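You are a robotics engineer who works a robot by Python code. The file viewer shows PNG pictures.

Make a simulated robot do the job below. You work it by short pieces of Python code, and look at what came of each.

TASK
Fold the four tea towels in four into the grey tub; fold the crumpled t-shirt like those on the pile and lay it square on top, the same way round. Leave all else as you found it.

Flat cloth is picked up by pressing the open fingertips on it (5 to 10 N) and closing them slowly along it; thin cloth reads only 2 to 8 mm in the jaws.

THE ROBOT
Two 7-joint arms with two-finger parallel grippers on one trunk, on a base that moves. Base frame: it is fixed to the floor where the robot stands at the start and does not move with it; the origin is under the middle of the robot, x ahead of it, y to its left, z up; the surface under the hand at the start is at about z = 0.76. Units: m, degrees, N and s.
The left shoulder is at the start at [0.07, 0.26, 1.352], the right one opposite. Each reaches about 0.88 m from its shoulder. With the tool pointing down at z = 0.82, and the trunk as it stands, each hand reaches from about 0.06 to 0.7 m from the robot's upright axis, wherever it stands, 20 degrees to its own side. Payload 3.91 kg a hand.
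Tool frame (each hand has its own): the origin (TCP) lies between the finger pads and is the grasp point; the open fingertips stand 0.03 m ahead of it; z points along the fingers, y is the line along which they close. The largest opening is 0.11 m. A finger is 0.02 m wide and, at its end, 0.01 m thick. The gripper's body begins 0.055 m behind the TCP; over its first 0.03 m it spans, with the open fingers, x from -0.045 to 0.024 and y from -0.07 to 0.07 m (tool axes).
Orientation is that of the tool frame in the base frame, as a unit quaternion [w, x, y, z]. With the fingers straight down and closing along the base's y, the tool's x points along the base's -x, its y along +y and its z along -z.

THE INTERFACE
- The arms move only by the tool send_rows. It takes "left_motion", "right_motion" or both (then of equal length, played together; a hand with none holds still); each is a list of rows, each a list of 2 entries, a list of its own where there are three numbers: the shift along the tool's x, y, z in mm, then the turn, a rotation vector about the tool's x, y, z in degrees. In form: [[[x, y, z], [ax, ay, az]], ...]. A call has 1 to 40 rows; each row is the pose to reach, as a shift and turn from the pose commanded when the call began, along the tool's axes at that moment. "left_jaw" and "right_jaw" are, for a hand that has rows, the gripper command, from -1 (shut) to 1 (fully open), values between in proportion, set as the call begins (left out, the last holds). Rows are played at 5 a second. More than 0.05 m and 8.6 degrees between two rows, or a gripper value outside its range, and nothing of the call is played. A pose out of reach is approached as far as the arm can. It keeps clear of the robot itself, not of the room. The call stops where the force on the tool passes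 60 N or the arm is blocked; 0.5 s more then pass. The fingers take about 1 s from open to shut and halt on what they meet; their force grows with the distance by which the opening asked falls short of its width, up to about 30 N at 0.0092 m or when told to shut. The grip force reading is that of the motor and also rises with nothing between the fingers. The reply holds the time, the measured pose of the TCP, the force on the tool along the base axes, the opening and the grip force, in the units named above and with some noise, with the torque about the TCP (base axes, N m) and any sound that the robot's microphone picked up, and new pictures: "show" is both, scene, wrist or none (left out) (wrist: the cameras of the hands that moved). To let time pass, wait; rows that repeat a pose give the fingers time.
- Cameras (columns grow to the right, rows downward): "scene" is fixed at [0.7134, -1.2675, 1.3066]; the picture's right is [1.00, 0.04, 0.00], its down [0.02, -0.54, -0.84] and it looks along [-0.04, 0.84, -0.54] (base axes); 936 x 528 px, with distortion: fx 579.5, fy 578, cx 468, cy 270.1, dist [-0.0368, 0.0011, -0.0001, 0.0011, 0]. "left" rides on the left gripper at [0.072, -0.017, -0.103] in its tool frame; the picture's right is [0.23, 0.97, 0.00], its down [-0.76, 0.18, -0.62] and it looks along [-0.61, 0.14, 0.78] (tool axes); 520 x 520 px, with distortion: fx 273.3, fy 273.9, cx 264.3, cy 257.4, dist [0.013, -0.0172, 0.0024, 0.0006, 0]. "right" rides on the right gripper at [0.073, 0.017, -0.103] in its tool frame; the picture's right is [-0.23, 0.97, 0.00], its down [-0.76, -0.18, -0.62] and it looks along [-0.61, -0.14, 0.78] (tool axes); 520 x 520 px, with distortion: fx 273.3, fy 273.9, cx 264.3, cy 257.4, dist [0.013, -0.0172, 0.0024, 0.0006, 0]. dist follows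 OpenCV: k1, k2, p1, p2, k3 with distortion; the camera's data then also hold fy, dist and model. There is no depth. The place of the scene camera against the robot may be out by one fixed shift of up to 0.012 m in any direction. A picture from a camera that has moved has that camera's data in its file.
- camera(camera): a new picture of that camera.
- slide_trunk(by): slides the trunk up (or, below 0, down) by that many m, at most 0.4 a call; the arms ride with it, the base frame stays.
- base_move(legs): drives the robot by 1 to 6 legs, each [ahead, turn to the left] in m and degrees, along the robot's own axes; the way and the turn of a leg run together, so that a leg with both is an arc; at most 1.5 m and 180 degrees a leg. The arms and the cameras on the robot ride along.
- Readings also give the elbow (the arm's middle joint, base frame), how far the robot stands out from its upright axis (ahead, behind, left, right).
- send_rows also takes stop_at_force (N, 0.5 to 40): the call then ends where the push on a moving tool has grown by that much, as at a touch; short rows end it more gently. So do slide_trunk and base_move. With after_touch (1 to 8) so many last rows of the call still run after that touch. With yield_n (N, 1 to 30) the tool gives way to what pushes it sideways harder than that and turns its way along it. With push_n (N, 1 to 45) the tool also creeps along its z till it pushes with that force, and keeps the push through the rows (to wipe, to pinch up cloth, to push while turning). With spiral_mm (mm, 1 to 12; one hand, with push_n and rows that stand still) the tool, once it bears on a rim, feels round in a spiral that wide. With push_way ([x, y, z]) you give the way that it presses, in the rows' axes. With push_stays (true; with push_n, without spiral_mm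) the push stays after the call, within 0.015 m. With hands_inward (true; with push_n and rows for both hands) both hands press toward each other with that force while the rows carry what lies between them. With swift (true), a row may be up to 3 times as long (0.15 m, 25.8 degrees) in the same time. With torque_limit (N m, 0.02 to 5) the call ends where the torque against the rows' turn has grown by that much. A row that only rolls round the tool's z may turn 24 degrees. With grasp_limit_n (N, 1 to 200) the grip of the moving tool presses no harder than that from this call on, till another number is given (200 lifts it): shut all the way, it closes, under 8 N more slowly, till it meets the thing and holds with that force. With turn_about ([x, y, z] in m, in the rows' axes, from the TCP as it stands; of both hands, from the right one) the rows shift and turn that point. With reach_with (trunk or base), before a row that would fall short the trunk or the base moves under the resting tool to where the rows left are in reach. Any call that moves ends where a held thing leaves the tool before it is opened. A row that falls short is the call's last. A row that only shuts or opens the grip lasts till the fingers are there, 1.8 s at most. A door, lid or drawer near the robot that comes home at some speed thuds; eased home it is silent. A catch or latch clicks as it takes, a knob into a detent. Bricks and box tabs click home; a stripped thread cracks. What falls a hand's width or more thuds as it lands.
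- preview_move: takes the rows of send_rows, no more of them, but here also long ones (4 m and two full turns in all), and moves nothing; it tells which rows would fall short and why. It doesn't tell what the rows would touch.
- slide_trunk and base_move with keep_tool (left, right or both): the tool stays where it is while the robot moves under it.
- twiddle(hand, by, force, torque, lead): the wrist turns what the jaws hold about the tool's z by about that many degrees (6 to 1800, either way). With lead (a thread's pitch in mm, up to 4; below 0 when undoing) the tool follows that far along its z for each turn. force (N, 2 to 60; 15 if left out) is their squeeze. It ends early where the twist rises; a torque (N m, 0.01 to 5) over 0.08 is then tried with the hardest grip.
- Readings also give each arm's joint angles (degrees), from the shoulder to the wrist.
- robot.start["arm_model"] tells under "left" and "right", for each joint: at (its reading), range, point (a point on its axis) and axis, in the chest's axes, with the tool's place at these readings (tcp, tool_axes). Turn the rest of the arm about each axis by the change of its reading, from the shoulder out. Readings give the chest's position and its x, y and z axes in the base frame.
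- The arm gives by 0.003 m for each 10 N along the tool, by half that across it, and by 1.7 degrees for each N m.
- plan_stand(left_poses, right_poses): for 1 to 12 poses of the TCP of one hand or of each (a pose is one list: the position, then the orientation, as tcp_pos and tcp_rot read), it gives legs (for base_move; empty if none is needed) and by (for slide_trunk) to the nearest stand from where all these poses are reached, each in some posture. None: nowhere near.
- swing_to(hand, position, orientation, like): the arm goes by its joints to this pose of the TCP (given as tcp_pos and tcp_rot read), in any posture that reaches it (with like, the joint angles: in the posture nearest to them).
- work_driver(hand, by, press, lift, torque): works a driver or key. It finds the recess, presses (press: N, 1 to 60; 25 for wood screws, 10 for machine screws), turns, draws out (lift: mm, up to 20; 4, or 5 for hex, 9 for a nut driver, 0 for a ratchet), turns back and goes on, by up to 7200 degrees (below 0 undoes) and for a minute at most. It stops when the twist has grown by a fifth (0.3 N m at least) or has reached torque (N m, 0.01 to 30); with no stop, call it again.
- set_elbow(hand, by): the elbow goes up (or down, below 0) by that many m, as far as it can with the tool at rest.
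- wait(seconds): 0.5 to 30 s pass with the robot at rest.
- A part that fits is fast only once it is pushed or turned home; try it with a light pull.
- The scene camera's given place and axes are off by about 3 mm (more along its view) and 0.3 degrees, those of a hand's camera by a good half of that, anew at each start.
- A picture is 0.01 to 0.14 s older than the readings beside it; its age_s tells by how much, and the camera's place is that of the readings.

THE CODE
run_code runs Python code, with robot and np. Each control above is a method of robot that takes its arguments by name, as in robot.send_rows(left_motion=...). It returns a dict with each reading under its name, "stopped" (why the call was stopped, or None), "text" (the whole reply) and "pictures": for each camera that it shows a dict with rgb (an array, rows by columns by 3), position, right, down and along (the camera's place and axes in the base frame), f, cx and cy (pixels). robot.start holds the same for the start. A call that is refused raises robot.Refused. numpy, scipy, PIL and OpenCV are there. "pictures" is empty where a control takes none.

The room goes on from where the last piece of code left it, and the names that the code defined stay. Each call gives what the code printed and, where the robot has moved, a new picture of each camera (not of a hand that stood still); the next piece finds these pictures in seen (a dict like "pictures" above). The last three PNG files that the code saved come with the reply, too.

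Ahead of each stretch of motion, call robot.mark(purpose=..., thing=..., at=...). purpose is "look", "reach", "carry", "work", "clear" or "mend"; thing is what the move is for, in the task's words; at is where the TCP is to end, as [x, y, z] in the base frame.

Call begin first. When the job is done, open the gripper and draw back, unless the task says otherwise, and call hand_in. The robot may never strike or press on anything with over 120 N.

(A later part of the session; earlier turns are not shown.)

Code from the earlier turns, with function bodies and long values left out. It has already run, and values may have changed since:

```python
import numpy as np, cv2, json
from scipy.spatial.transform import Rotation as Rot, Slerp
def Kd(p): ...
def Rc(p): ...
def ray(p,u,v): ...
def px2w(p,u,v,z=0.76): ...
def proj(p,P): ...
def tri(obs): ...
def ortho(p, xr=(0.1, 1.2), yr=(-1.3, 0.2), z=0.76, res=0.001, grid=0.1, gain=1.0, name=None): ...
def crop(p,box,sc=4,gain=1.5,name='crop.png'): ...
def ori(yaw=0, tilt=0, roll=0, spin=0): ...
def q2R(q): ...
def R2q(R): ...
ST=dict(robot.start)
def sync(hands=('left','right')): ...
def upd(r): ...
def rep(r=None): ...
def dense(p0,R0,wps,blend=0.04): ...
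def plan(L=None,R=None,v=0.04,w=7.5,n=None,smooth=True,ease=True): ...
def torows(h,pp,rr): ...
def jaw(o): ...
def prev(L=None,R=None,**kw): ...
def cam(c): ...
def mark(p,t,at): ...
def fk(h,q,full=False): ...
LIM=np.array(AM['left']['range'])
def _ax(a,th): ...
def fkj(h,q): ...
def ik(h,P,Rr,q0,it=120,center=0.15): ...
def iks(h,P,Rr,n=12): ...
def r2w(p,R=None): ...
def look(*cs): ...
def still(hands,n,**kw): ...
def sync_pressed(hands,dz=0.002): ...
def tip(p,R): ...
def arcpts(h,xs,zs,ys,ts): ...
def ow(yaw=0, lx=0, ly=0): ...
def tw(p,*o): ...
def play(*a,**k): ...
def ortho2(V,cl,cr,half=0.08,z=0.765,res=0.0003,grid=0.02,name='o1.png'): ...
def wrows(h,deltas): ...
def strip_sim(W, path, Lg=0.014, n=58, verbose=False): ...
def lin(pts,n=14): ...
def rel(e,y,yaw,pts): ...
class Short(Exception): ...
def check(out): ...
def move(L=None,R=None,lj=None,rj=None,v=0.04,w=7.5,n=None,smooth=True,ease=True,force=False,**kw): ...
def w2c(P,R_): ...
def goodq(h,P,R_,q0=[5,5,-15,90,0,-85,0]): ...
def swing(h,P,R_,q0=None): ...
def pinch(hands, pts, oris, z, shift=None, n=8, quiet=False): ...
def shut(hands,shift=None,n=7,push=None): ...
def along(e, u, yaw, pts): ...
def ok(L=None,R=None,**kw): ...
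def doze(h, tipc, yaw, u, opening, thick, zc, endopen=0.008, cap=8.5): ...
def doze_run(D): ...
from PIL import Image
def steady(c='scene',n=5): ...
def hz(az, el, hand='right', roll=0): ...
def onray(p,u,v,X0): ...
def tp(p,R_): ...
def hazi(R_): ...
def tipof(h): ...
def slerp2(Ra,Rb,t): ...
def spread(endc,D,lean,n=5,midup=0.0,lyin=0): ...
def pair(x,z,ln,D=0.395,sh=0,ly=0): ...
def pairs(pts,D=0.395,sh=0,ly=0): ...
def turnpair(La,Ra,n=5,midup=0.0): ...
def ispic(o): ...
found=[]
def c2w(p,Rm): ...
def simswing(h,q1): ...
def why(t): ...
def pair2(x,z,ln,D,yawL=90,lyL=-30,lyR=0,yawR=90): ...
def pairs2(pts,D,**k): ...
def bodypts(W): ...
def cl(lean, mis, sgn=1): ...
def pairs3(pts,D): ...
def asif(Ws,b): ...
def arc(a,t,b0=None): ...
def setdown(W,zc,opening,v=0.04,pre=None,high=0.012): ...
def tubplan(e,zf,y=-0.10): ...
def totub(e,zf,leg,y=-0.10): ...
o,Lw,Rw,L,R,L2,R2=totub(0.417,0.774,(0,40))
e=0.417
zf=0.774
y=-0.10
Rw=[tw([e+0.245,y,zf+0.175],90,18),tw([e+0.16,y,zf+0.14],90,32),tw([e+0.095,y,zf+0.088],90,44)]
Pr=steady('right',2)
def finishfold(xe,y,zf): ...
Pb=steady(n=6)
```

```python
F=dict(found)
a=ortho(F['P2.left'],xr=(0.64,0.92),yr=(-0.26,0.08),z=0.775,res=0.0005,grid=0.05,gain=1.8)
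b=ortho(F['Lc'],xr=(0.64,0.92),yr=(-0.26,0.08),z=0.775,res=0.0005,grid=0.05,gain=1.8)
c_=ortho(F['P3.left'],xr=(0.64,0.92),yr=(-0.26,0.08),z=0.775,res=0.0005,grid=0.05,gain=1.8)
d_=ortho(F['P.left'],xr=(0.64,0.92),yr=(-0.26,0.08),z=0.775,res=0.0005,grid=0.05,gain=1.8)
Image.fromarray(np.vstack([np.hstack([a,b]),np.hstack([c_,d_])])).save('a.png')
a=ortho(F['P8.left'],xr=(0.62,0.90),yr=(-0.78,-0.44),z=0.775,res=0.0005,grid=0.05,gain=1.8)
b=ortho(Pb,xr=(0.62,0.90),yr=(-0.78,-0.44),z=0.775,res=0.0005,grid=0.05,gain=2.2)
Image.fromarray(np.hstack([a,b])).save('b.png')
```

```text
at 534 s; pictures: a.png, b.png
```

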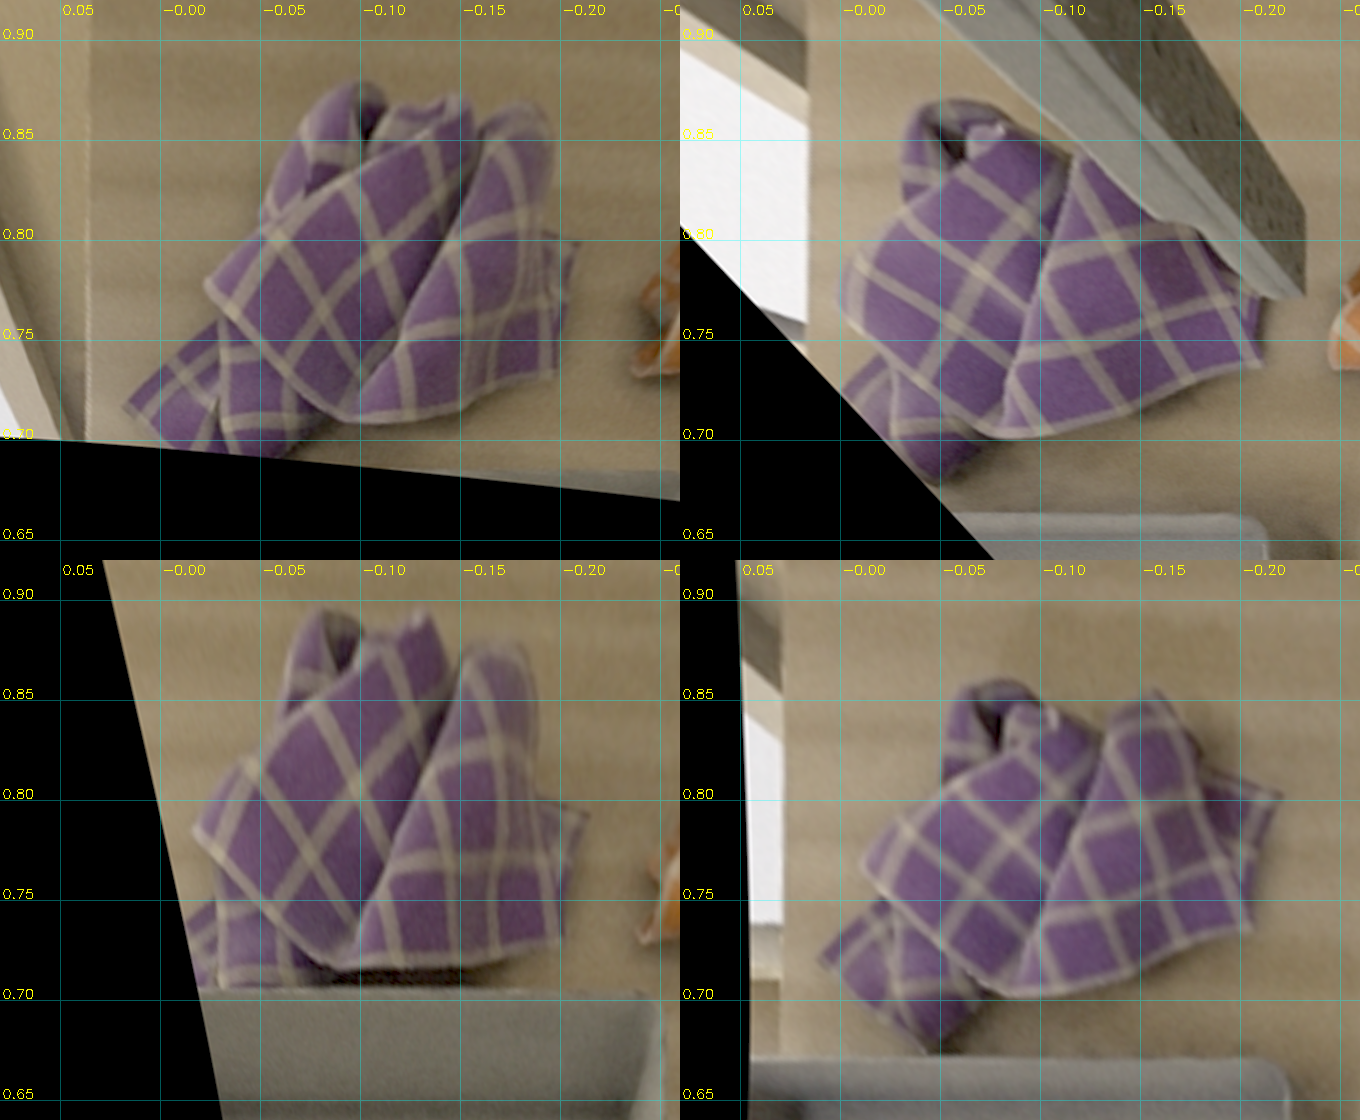

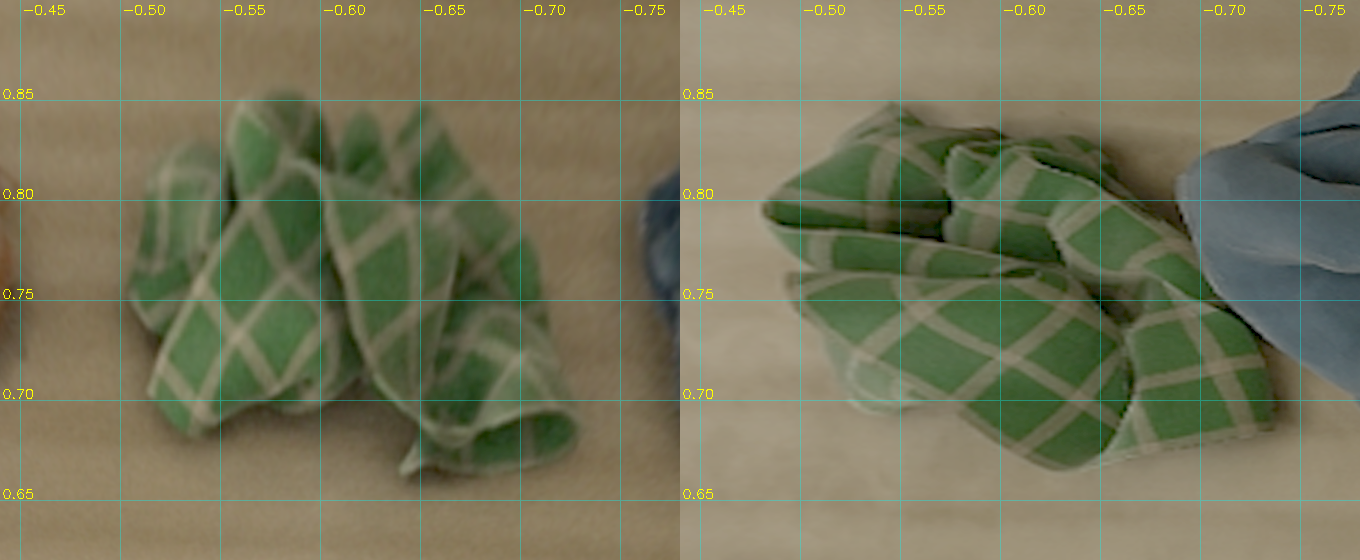

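```python
mark('reach','two corners of the purple tea towel',[0.72,0.0,0.86])
r=upd(robot.base_move(legs=[[0.06,-30],[0.18,0]]));sync();print(r['stopped'],ST['robot x, y, heading'],tipof('left'),tipof('right'))
for yl,yr2 in ((0,60),(-20,60)):
    Lw=[tw([0.705,0.005,0.865],yl,0,0)];Rw=[tw([0.735,-0.225,0.865],yr2,0,0)]
    o,t=ok(L=Lw,R=Rw);print(why(t))
    if o: break
r=move(L=Lw,R=Rw,lj=0.04,rj=0.04)
V={'left':steady('left',3),'right':steady('right',3)};Pb=steady(n=2)
a=ortho(V['left'],xr=(0.64,0.86),yr=(-0.14,0.06),z=0.765,res=0.0003,grid=0.02,gain=1.8)
b=ortho(V['right'],xr=(0.64,0.86),yr=(-0.28,-0.08),z=0.765,res=0.0003,grid=0.02,gain=1.8)
Image.fromarray(np.hstack([a,b])).save('a.png')
```

```text
None [0.2576, -0.3605, 19.1] [ 0.65578349 -0.08295673  0.90466594] [ 0.76985632 -0.31083172  0.90026065]
every row is in reach
t 540.0 stopped None base [0.2576, -0.3605, 19.1] chest z 1.4215
  left [0.7054 0.0052 0.895 ] z [-0.  0. -1.] F [-0.4, 0.3, -0.4] open 0.0405 g 0.1 q [29.1, -1.3, 5.5, 62.2, -71.1, -94.1, 47.9] el [0.439, -0.027, 1.106]
  right [ 0.7357 -0.2249  0.8945] z [ 0.  0. -1.] F [-0.1, 0.1, 0.3] open 0.0397 g 0.0 q [61.3, -0.2, -94.2, 59.0, -70.9, -22.3, 105.5] el [0.708, -0.445, 1.238]
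at 540 s; pictures: scene, right, left, a.png
```

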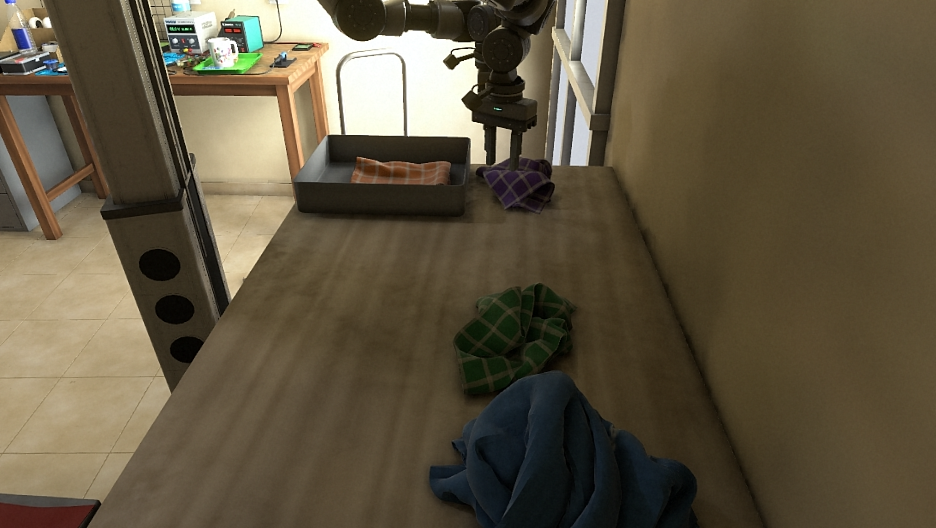

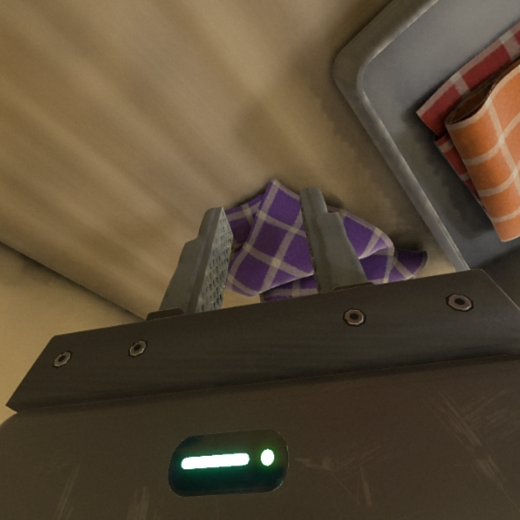

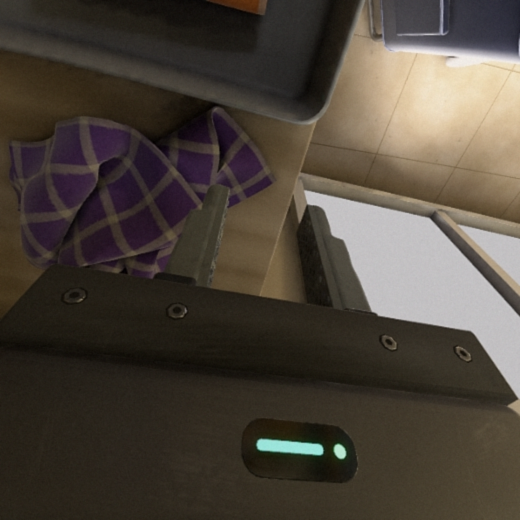

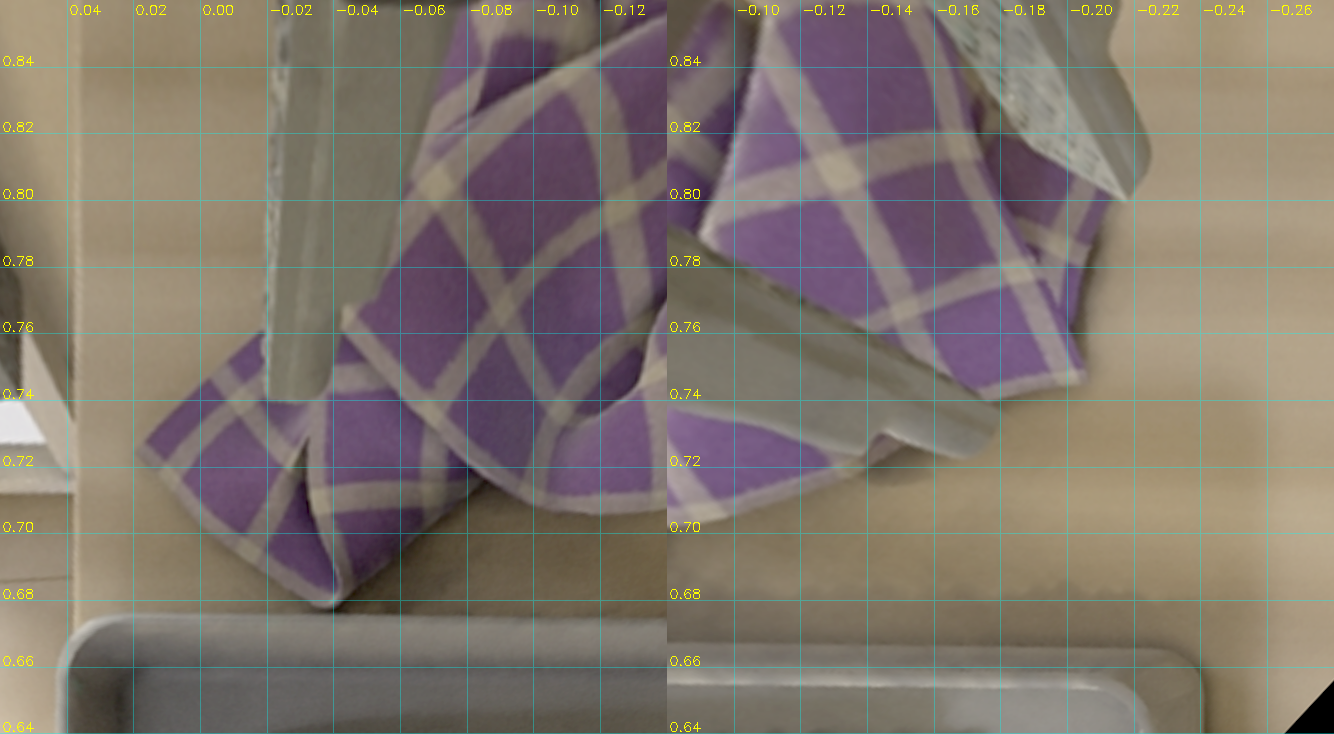

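```python
print(tri([(Pb,504,209),(V['right'],275,179)]))
uL=(0.743,-0.669);uR=(0.974,0.225)
W={'left':((0.726,0.0),-132,uL,0.0016),'right':((0.7535,-0.190),103,uR,0.002)}
pre={'left':[tw([0.72,0.002,0.825],-100)],'right':[tw([0.748,-0.197,0.825],95)]}
print(why(ok(L=pre['left']+[tw([0.726,0,0.76],-132)],R=pre['right']+[tw([0.7535,-0.19,0.76],103)])[1]))
mark('reach','two corners of the purple tea towel',[0.726,0.0,0.79])
o=setdown(W,{'left':0.7885,'right':0.789},0.036,pre=pre)
V={'left':steady('left',2),'right':steady('right',2)}
a=crop(V['left'],(150,100,400,300),3,1.8,None);b=crop(V['right'],(150,100,400,300),3,1.8,None);Image.fromarray(np.hstack([a,b])).save('a.png')
```

```text
(array([ 0.74231557, -0.20506941,  0.76889627]), [0.0019, 0.0019])
right hand would fall short: row 20 (row 20: the arm would meet the robot's body
  down left z 0.7908 Fz 5.5 centre of pressure toward inner finger -0.007 lean 1.9
  down right z 0.7928 Fz 13.6 centre of pressure toward inner finger 0.014 lean 2.8
at 548 s; pictures: scene, right, left, a.png
```

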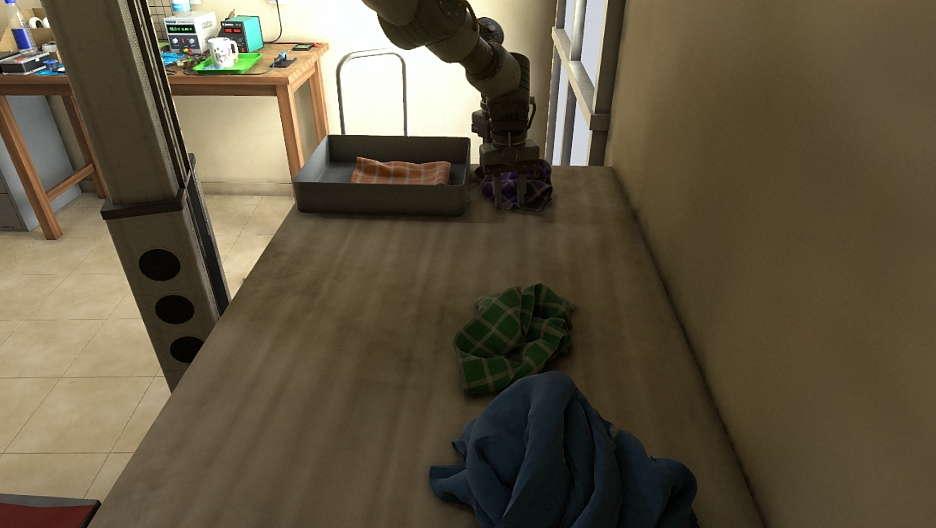

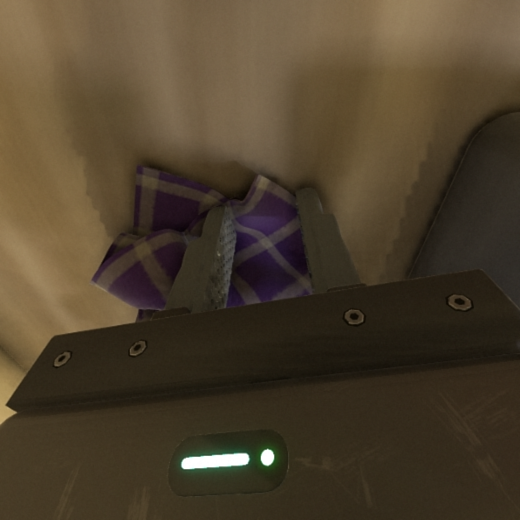

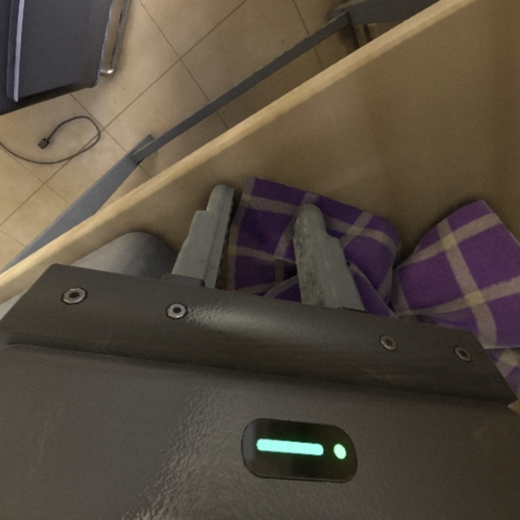

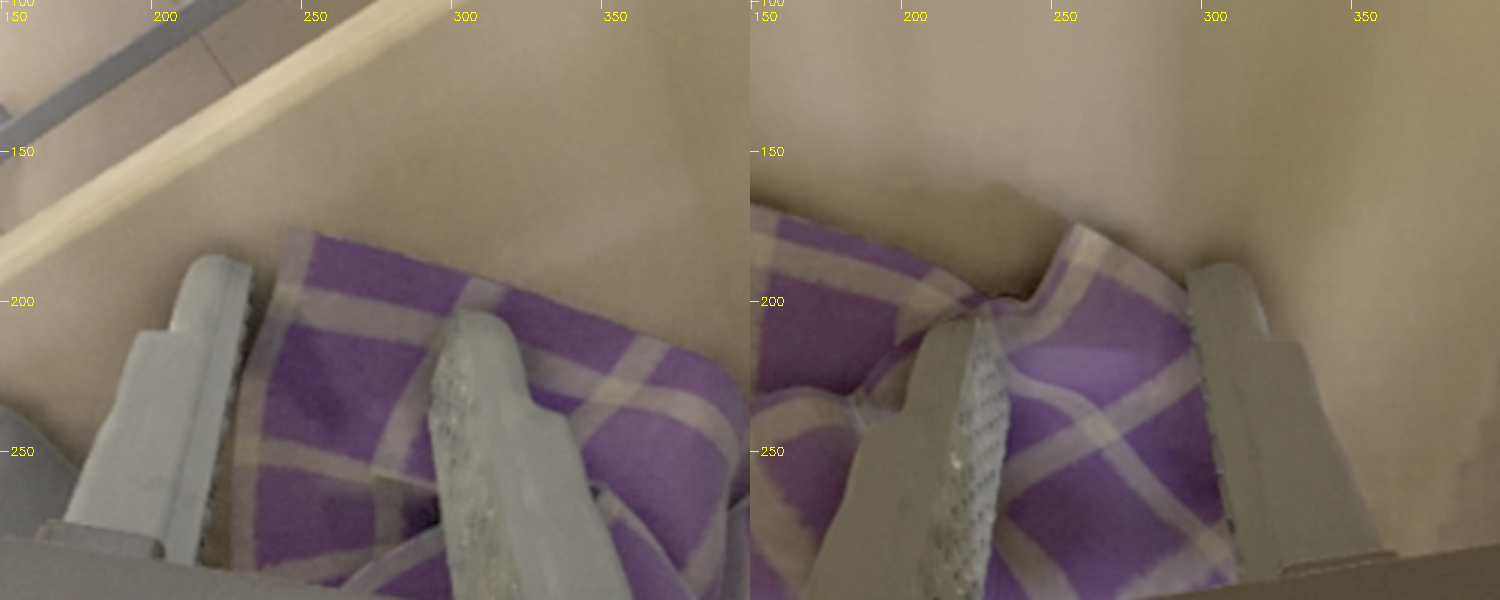

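```python
r=doze_run({'left':doze('left',W['left'][0],-132,uL,0.036,0.0014,0.7882,0.005),'right':doze('right',W['right'][0],103,uR,0.036,-0.0005,0.7925,0.005)})
a,b_=tipof('left'),tipof('right');print(a,b_)
Lw=[tw([a[0]+0.01,a[1]+0.005,0.83],-122,3,0),tw([0.76,0.02,0.93],-100,25,5)];Rw=[tw([b_[0],b_[1]-0.015,0.83],103,3,0),tw([0.79,-0.26,0.93],105,25,8)]
print(why(ok(L=Lw,R=Rw)[1]))
mark('work','purple tea towel, spread out',Lw[-1][0])
r=move(L=Lw,R=Rw,lj=0,rj=0,grasp_limit_n=200,v=0.035)
Pb=steady(n=2);crop(Pb,(440,40,640,240),4,2.0,'a.png');
```

```text
shut {'left': (0.0042, 6.0, 7.8), 'right': (0.0044, 7.9, 10.3)}
[ 0.7375165  -0.0103695   0.75832977] [ 0.768597   -0.1865125   0.76251664]
every row is in reach
!! left off [-0.0001  0.0018 -0.0008] 3.4
!! right off [-0.0273 -0.0056 -0.0045] 3.7
t 552.7 stopped None base [0.2576, -0.3605, 19.1] chest z 1.4216
  left [0.7472 0.0193 0.9563] z [ 0.38  0.12 -0.92] F [-0.1, 0.6, -0.2] open 0.0025 g 30.0 q [31.7, 16.3, -26.5, 82.5, -68.9, -69.9, -26.3] el [0.413, 0.068, 1.124]
  right [ 0.7501 -0.2696  0.9524] z [ 0.48  0.14 -0.87] F [-0.1, 0.4, -0.2] open 0.003 g 3.4 q [25.7, 11.5, -46.4, 97.7, -55.5, -85.1, 16.0] el [0.595, -0.574, 1.093]
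at 553 s; pictures: scene, right, left, a.png
```

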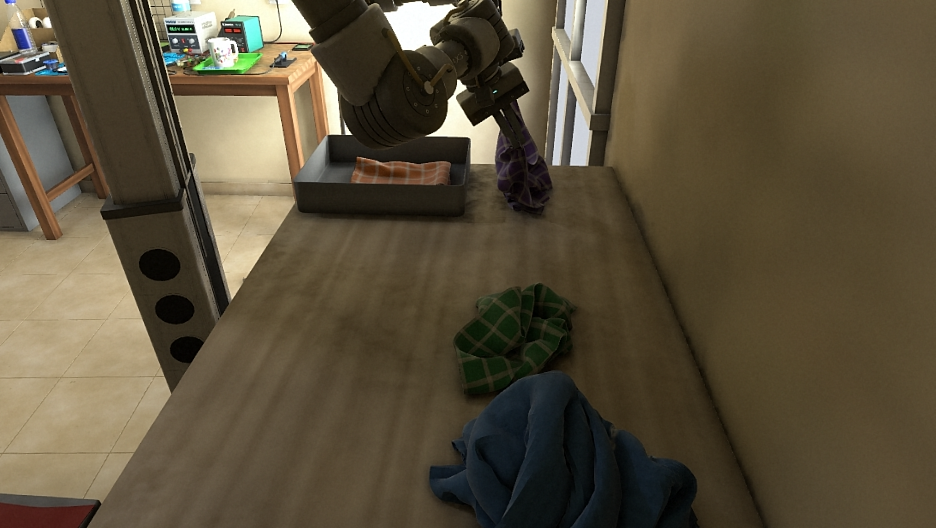

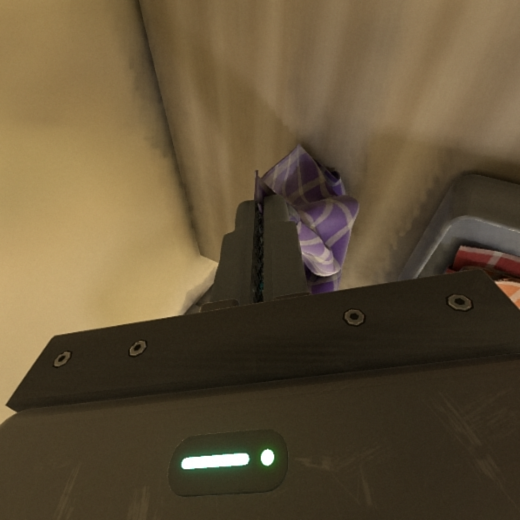

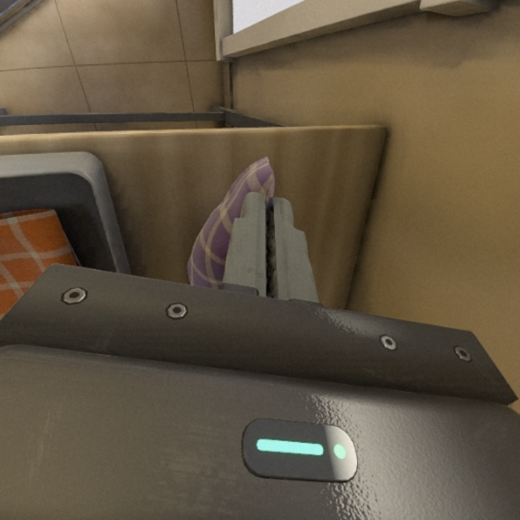

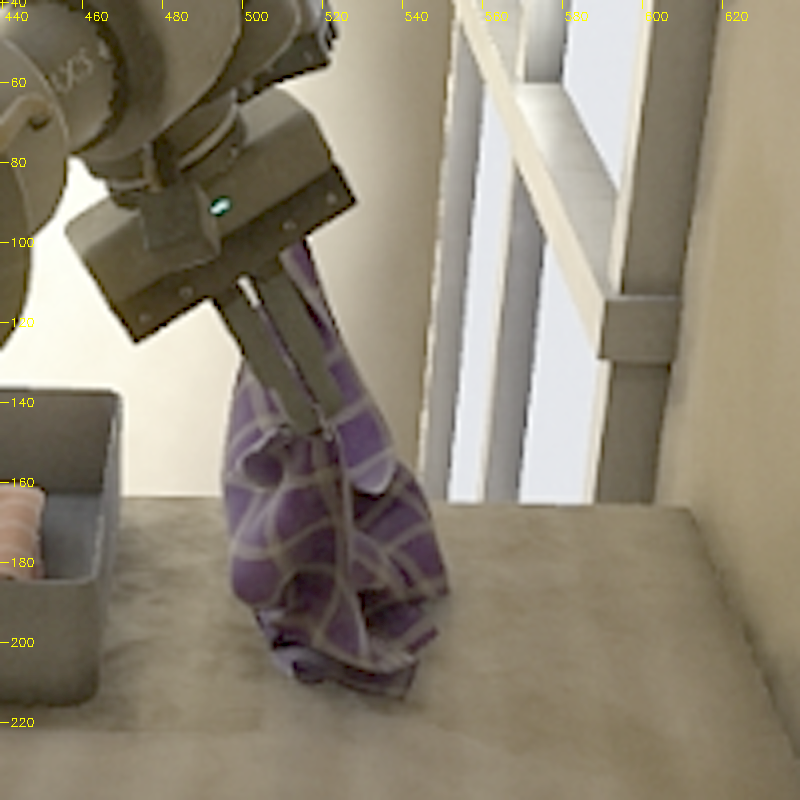

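```python
sync();rep(robot.camera(camera='scene') if False else ST)
b=arc(-0.25,-19);print(b);yc=-0.50
for x,z,ln in ((0.56,1.15,78),(0.60,1.15,78),(0.64,1.15,80)):
    Wl,Wr=pair(x,z,ln,0.365,ly=6)
    Lw,Rw=turnpair(asif([Wl],b)[0],asif([Wr],b)[0],n=4,midup=0.04)
    o,t=ok(L=Lw,R=Rw);print(why(t))
    if o: break
r=move(L=Lw,R=Rw,v=0.04,rj=0,lj=0,grasp_limit_n=200,hold=1)
Pb=steady(n=2);V=look('left','right');crop(Pb,(420,0,640,240),4,2.0,'a.png');
```

```text
t 552.7 stopped None base [0.2576, -0.3605, 19.1] chest z 1.4216
  left [0.7472 0.0193 0.9563] z [ 0.38  0.12 -0.92] F [-0.1, 0.6, -0.2] open 0.0025 g 30.0 q [31.7, 16.3, -26.5, 82.5, -68.9, -69.9, -26.3] el [0.413, 0.068, 1.124]
  right [ 0.7501 -0.2696  0.9524] z [ 0.48  0.14 -0.87] F [-0.1, 0.4, -0.2] open 0.003 g 3.4 q [25.7, 11.5, -46.4, 97.7, -55.5, -85.1, 16.0] el [0.595, -0.574, 1.093]
[np.float64(0.012228886270916534), np.float64(-0.40200141742811835), 0.10000000000000142]
every row is in reach
t 556.6 stopped None base [0.2576, -0.3605, 19.1] chest z 1.4224
  left [ 0.7196 -0.1098  1.156 ] z [ 0.95  0.24 -0.21] F [1.2, 0.1, 0.6] open 0.0025 g 29.6 q [81.9, 16.0, -121.9, 123.6, -27.3, -106.0, 60.0] el [0.558, 0.103, 1.354]
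  right [ 0.8392 -0.4595  1.1561] z [ 0.9  0.4 -0.2] F [-0.1, 0.4, -0.6] open 0.003 g 4.0 q [86.4, 35.7, -130.4, 129.5, -83.9, -108.5, 118.9] el [0.773, -0.67, 1.382]
at 557 s; pictures: scene, right, left, a.png
```

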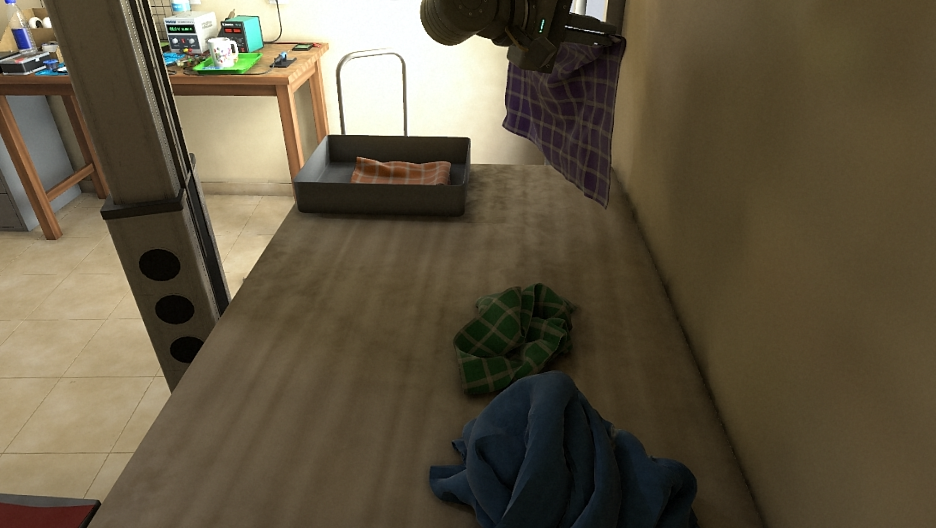

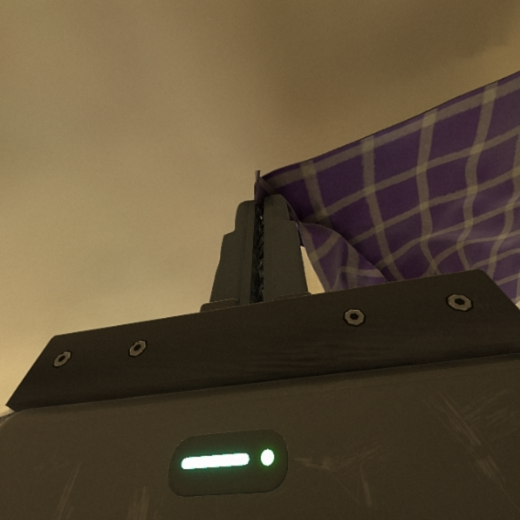

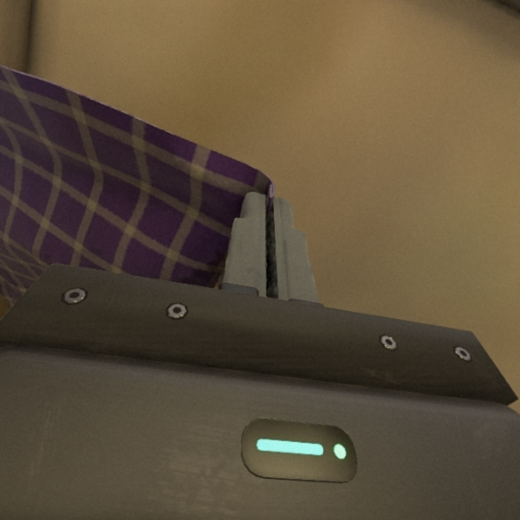

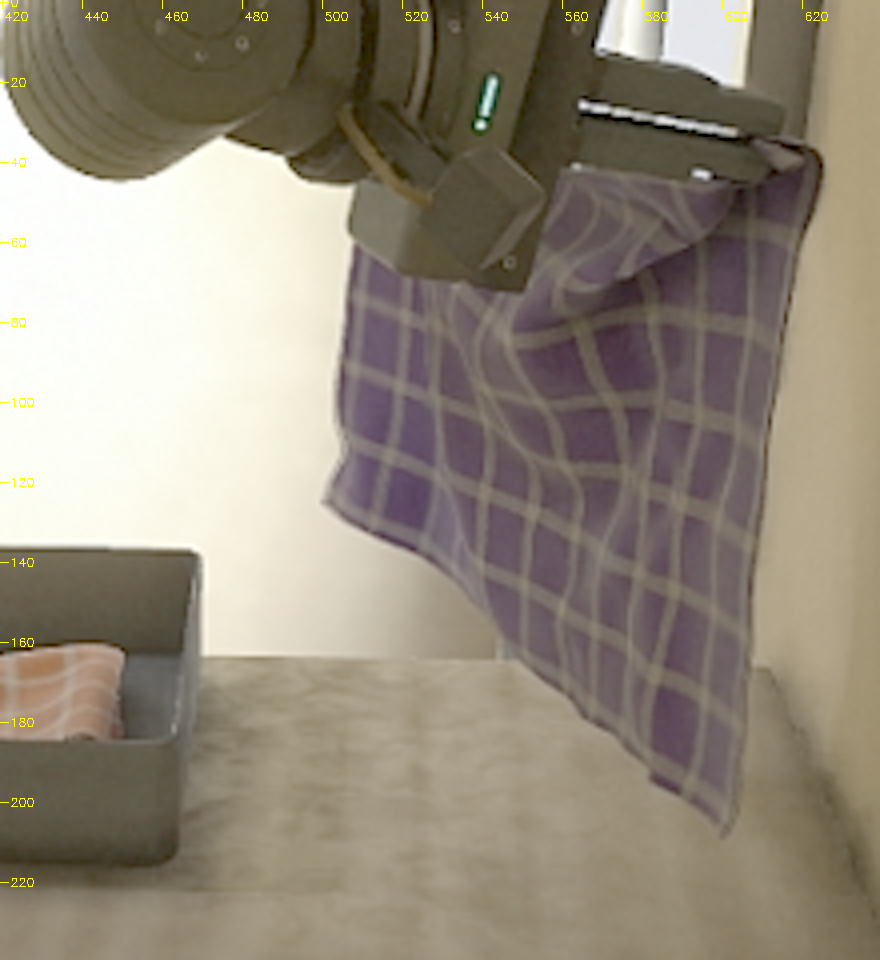

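```python
mark('carry','purple tea towel to the folding place',[0.53,-0.31,1.15])
r=upd(robot.base_move(legs=[[-0.25,-19]]));sync();print(r['stopped'],ST['robot x, y, heading'],tipof('left'),tipof('right'))
for x0,l0 in ((0.42,66),(0.45,66),(0.45,55),(0.42,45)):
    L2,R2=pairs([(x0+0.04,1.075,l0+5),(x0,1.025,l0-2),(x0+0.05,0.995,l0-11),(x0+0.12,0.945,40),(x0+0.18,0.89,28),(x0+0.195,0.872,25),(x0+0.1,0.84,40),(x0+0.035,0.776,48)],D=0.395,ly=6)
    print(x0,l0,why(ok(L=L2,R=R2)[1]))
```

```text
None [0.0115, -0.3988, -0.4] [ 0.56096996 -0.31792158  1.14938398] [ 0.55990611 -0.68307326  1.14872184]
0.42 66 left hand would fall short: row 4, 5 (row 4: joint 3, 6 at its end (1 is at the shoulder) | right hand would fall short: row 4, 5, 7, 8, 9, 10, 11, 12, 13, 14, 15, 16, 17, 18 (row 4: joint 5, 6 at its
0.45 66 right hand would fall short: row 6, 7, 8, 9, 10, 11, 12, 13, 14, 15, 16, 17 (row 6: joint 3, 5 at its end (1 is at the shoulder)
0.45 55 right hand would fall short: row 5, 6, 7, 8, 9, 10, 11, 12, 13, 14, 15, 16, 17 (row 5: joint 3, 5 at its end (1 is at the shoulder)
0.42 45 right hand would fall short: row 7, 8, 9, 10, 11, 12, 13, 14, 15, 16, 17, 18, 19 (row 7: joint 3, 5 at its end (1 is at the shoulder)
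at 560 s; pictures: scene, right, left
```

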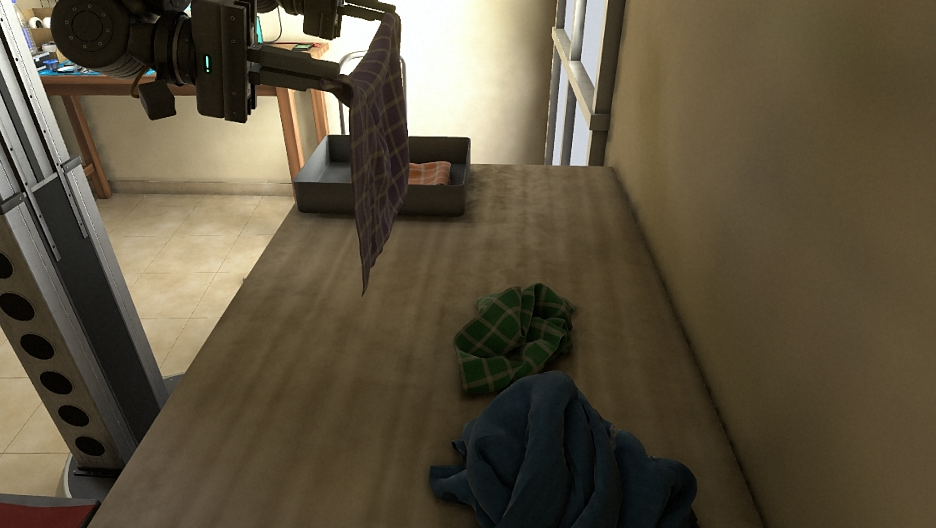

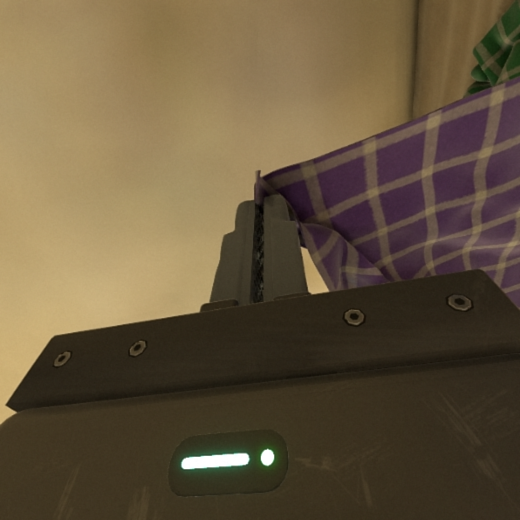

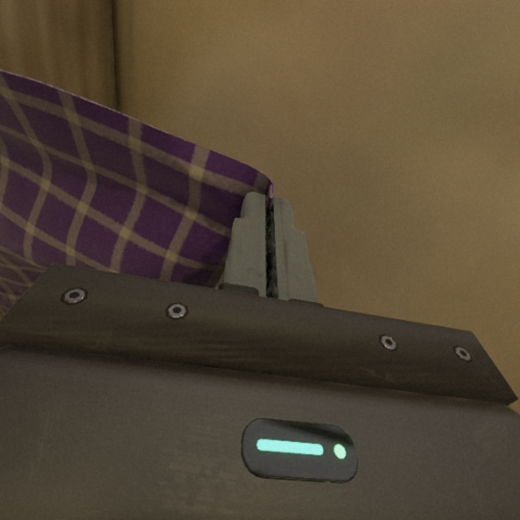

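```python
yc=-0.51
for x0,l1,l0 in ((0.42,35,10),(0.42,25,0),(0.44,40,20),(0.44,20,10),(0.40,20,0)):
    L2,R2=pairs([(0.53,1.11,l1+10),(x0+0.02,1.06,l0+5),(x0,1.025,l0),(x0+0.05,0.995,l0),(x0+0.12,0.945,l0+5),(x0+0.18,0.89,18),(x0+0.195,0.872,22),(x0+0.1,0.84,38),(x0+0.035,0.776,46)],D=0.395,ly=6)
    print(x0,l1,l0,why(ok(L=L2,R=R2)[1]))
```

```text
0.42 35 10 left hand would fall short: row 9, 10, 11 (row 9: joint 6 at its end (1 is at the shoulder) | right hand would fall short: row 3, 4, 5, 6, 7, 8, 9, 10, 11, 12, 13, 14, 15, 16, 17, 18, 19, 20, 21, 22, 
0.42 25 0 left hand would fall short: row 8, 9, 10, 11, 12, 13, 14 (row 8: joint 6 at its end (1 is at the shoulder) | right hand would fall short: row 3, 4, 5, 6, 7, 8, 9, 10, 11, 12, 13, 14, 15, 16, 17, 18, 1
0.44 40 20 right hand would fall short: row 3, 4, 5, 6, 7, 8, 9, 10, 11, 12, 13, 14, 15, 16, 17, 18, 19, 20, 21 (row 3: joint 3, 5 at its end (1 is at the shoulder)
0.44 20 10 left hand would fall short: row 8, 9, 10, 11 (row 8: joint 6 at its end (1 is at the shoulder) | right hand would fall short: row 3, 4, 5, 6, 7, 8, 9, 10, 11, 12, 13, 14, 15, 16, 17, 18, 19, 20, 21, 2
0.4 20 0 left hand would fall short: row 8, 9, 10, 11, 12, 13, 14 (row 8: joint 6 at its end (1 is at the shoulder) | right hand would fall short: row 3, 4, 5, 6, 7, 8, 9, 10, 11, 12, 13, 14, 15, 16, 17, 18, 1
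at 563 s; pictures: scene
```

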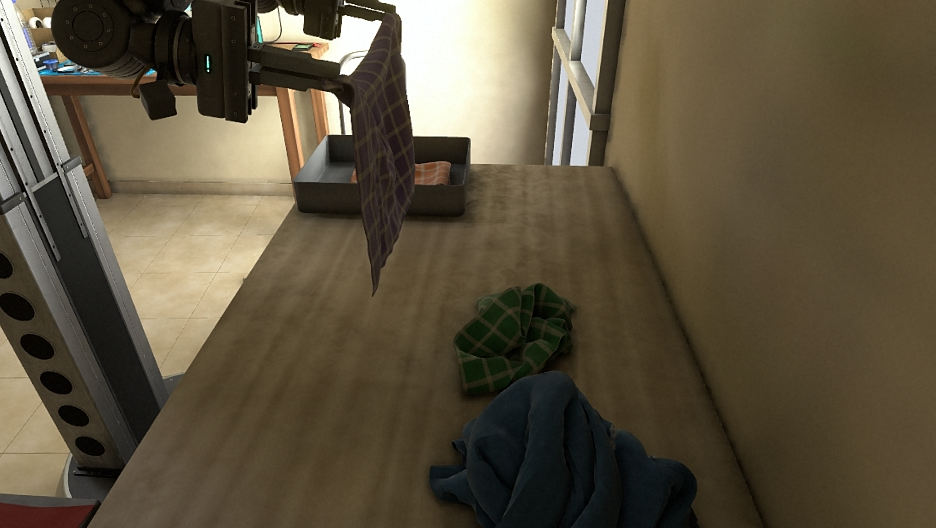

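```python
def selfmotion(h,sgn,steps=60):
    q=np.array(ST[h+'_joint angles'],float);p0,R0m,_,_=fkj(h,q);out=[];prev=None
    for k in range(steps):
        p,Rm,pts,J=fkj(h,q);n=np.linalg.svd(J)[2][-1]
        if prev is None:
            z1=fkj(h,q+n)[2][3][2]-pts[3][2];n=n*np.sign(z1)*sgn
        elif n@prev<0: n=-n
        prev=n;q=q+5*n
        for _ in range(3):
            p,Rm,pts,J=fkj(h,q);e=np.r_[p0-p,Rot.from_matrix(R0m@Rm.T).as_rotvec()];q=q+np.degrees(np.linalg.pinv(J)@e)
        out.append((q.copy(),pts[3].copy()))
    return out
print(ST['left_joint angles'],ST['right_joint angles'])
for h in ('left','right'):
    print(h)
    for q,el in selfmotion(h,-1,90)[::6]: print('  ',q.round(0),(el[2]+1.42).round(2),'' if ((q>LIM[:,0])&(q<LIM[:,1])).all() else 'LIMIT')
```

```text
[82.0, 15.8, -122.0, 123.6, -27.4, -106.2, 60.5] [86.3, 35.7, -130.5, 129.5, -84.0, -108.5, 119.0]
left
   [  80.   17. -119.  124.  -31. -106.   61.] 1.34 
   [  69.   20. -102.  123.  -52. -108.   66.] 1.28 
   [  57.   20.  -85.  122.  -73. -110.   69.] 1.22 
   [  45.   16.  -67.  121.  -93. -112.   71.] 1.17 LIMIT
   [  34.    9.  -49.  120. -113. -116.   72.] 1.12 LIMIT
   [  25.   -1.  -32.  118. -133. -120.   70.] 1.09 LIMIT
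   [  19.  -14.  -15.  117. -152. -124.   65.] 1.08 LIMIT
   [  17.  -28.    3.  117. -170. -126.   59.] 1.11 LIMIT
   [  21.  -41.   23.  117. -186. -127.   52.] 1.16 LIMIT
   [  30.  -51.   45.  117. -200. -125.   47.] 1.21 LIMIT
   [  44.  -56.   68.  118. -212. -123.   43.] 1.26 LIMIT
   [  59.  -57.   91.  118. -223. -121.   40.] 1.3 LIMIT
   [  74.  -55.  114.  119. -235. -118.   38.] 1.34 LIMIT
   [  87.  -49.  136.  120. -249. -115.   37.] 1.38 LIMIT
   [  96.  -39.  156.  121. -267. -112.   38.] 1.42 LIMIT
right
   [  84.   37. -127.  129.  -87. -109.  119.] 1.37 LIMIT
   [  72.   42. -107.  129. -104. -109.  119.] 1.32 LIMIT
   [  57.   43.  -85.  129. -119. -110.  119.] 1.26 LIMIT
   [  44.   40.  -64.  129. -135. -111.  119.] 1.21 LIMIT
   [  32.   33.  -43.  128. -152. -112.  117.] 1.15 LIMIT
   [  23.   22.  -24.  128. -170. -113.  115.] 1.11 LIMIT
   [  19.    9.   -7.  128. -190. -113.  113.] 1.08 LIMIT
   [  20.   -5.   10.  128. -210. -112.  111.] 1.08 LIMIT
   [  25.  -19.   27.  129. -230. -111.  110.] 1.1 LIMIT
   [  33.  -29.   46.  129. -249. -110.  109.] 1.15 LIMIT
   [  45.  -36.   65.  129. -267. -109.  109.] 1.2 LIMIT
   [  59.  -39.   86.  130. -284. -108.  110.] 1.26 LIMIT
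   [  72.  -38.  107.  130. -301. -108.  111.] 1.31 LIMIT
   [  85.  -33.  127.  130. -319. -107.  112.] 1.37 LIMIT
   [  94.  -25.  145.  130. -338. -107.  113.] 1.42 LIMIT
at 563 s; pictures: none, as the robot has not moved
```

```python
import inspect
print(LIM)
rep()
```

```text
[[ -66.  170.]
 [ -23.  147.]
 [-147.  147.]
 [   2.  144.]
 [ -84.   84.]
 [-115.  115.]
 [-172.  172.]]
t 559.6 stopped None base [0.0115, -0.3988, -0.4] chest z 1.4223
  left [ 0.5317 -0.3155  1.1555] z [ 0.98 -0.08 -0.2 ] F [1.3, 0.1, 0.8] open 0.0025 g 30.2 q [82.0, 15.8, -122.0, 123.6, -27.4, -106.2, 60.5] el [0.448, -0.063, 1.354]
  right [ 0.5306 -0.6854  1.1547] z [ 0.98  0.08 -0.2 ] F [0.5, 0.3, -0.6] open 0.003 g 3.6 q [86.3, 35.7, -130.5, 129.5, -84.0, -108.5, 119.0] el [0.398, -0.862, 1.382]
at 563 s; pictures: none, as the robot has not moved
```

```python
Ps=steady('scene',3);Pl=steady('left',2);Pr=steady('right',2)
Image.fromarray(Ps['rgb']).save('a.png');Image.fromarray(np.hstack([Pl['rgb'],Pr['rgb']])).save('b.png')
```

```text
at 563 s; pictures: a.png, b.png
```

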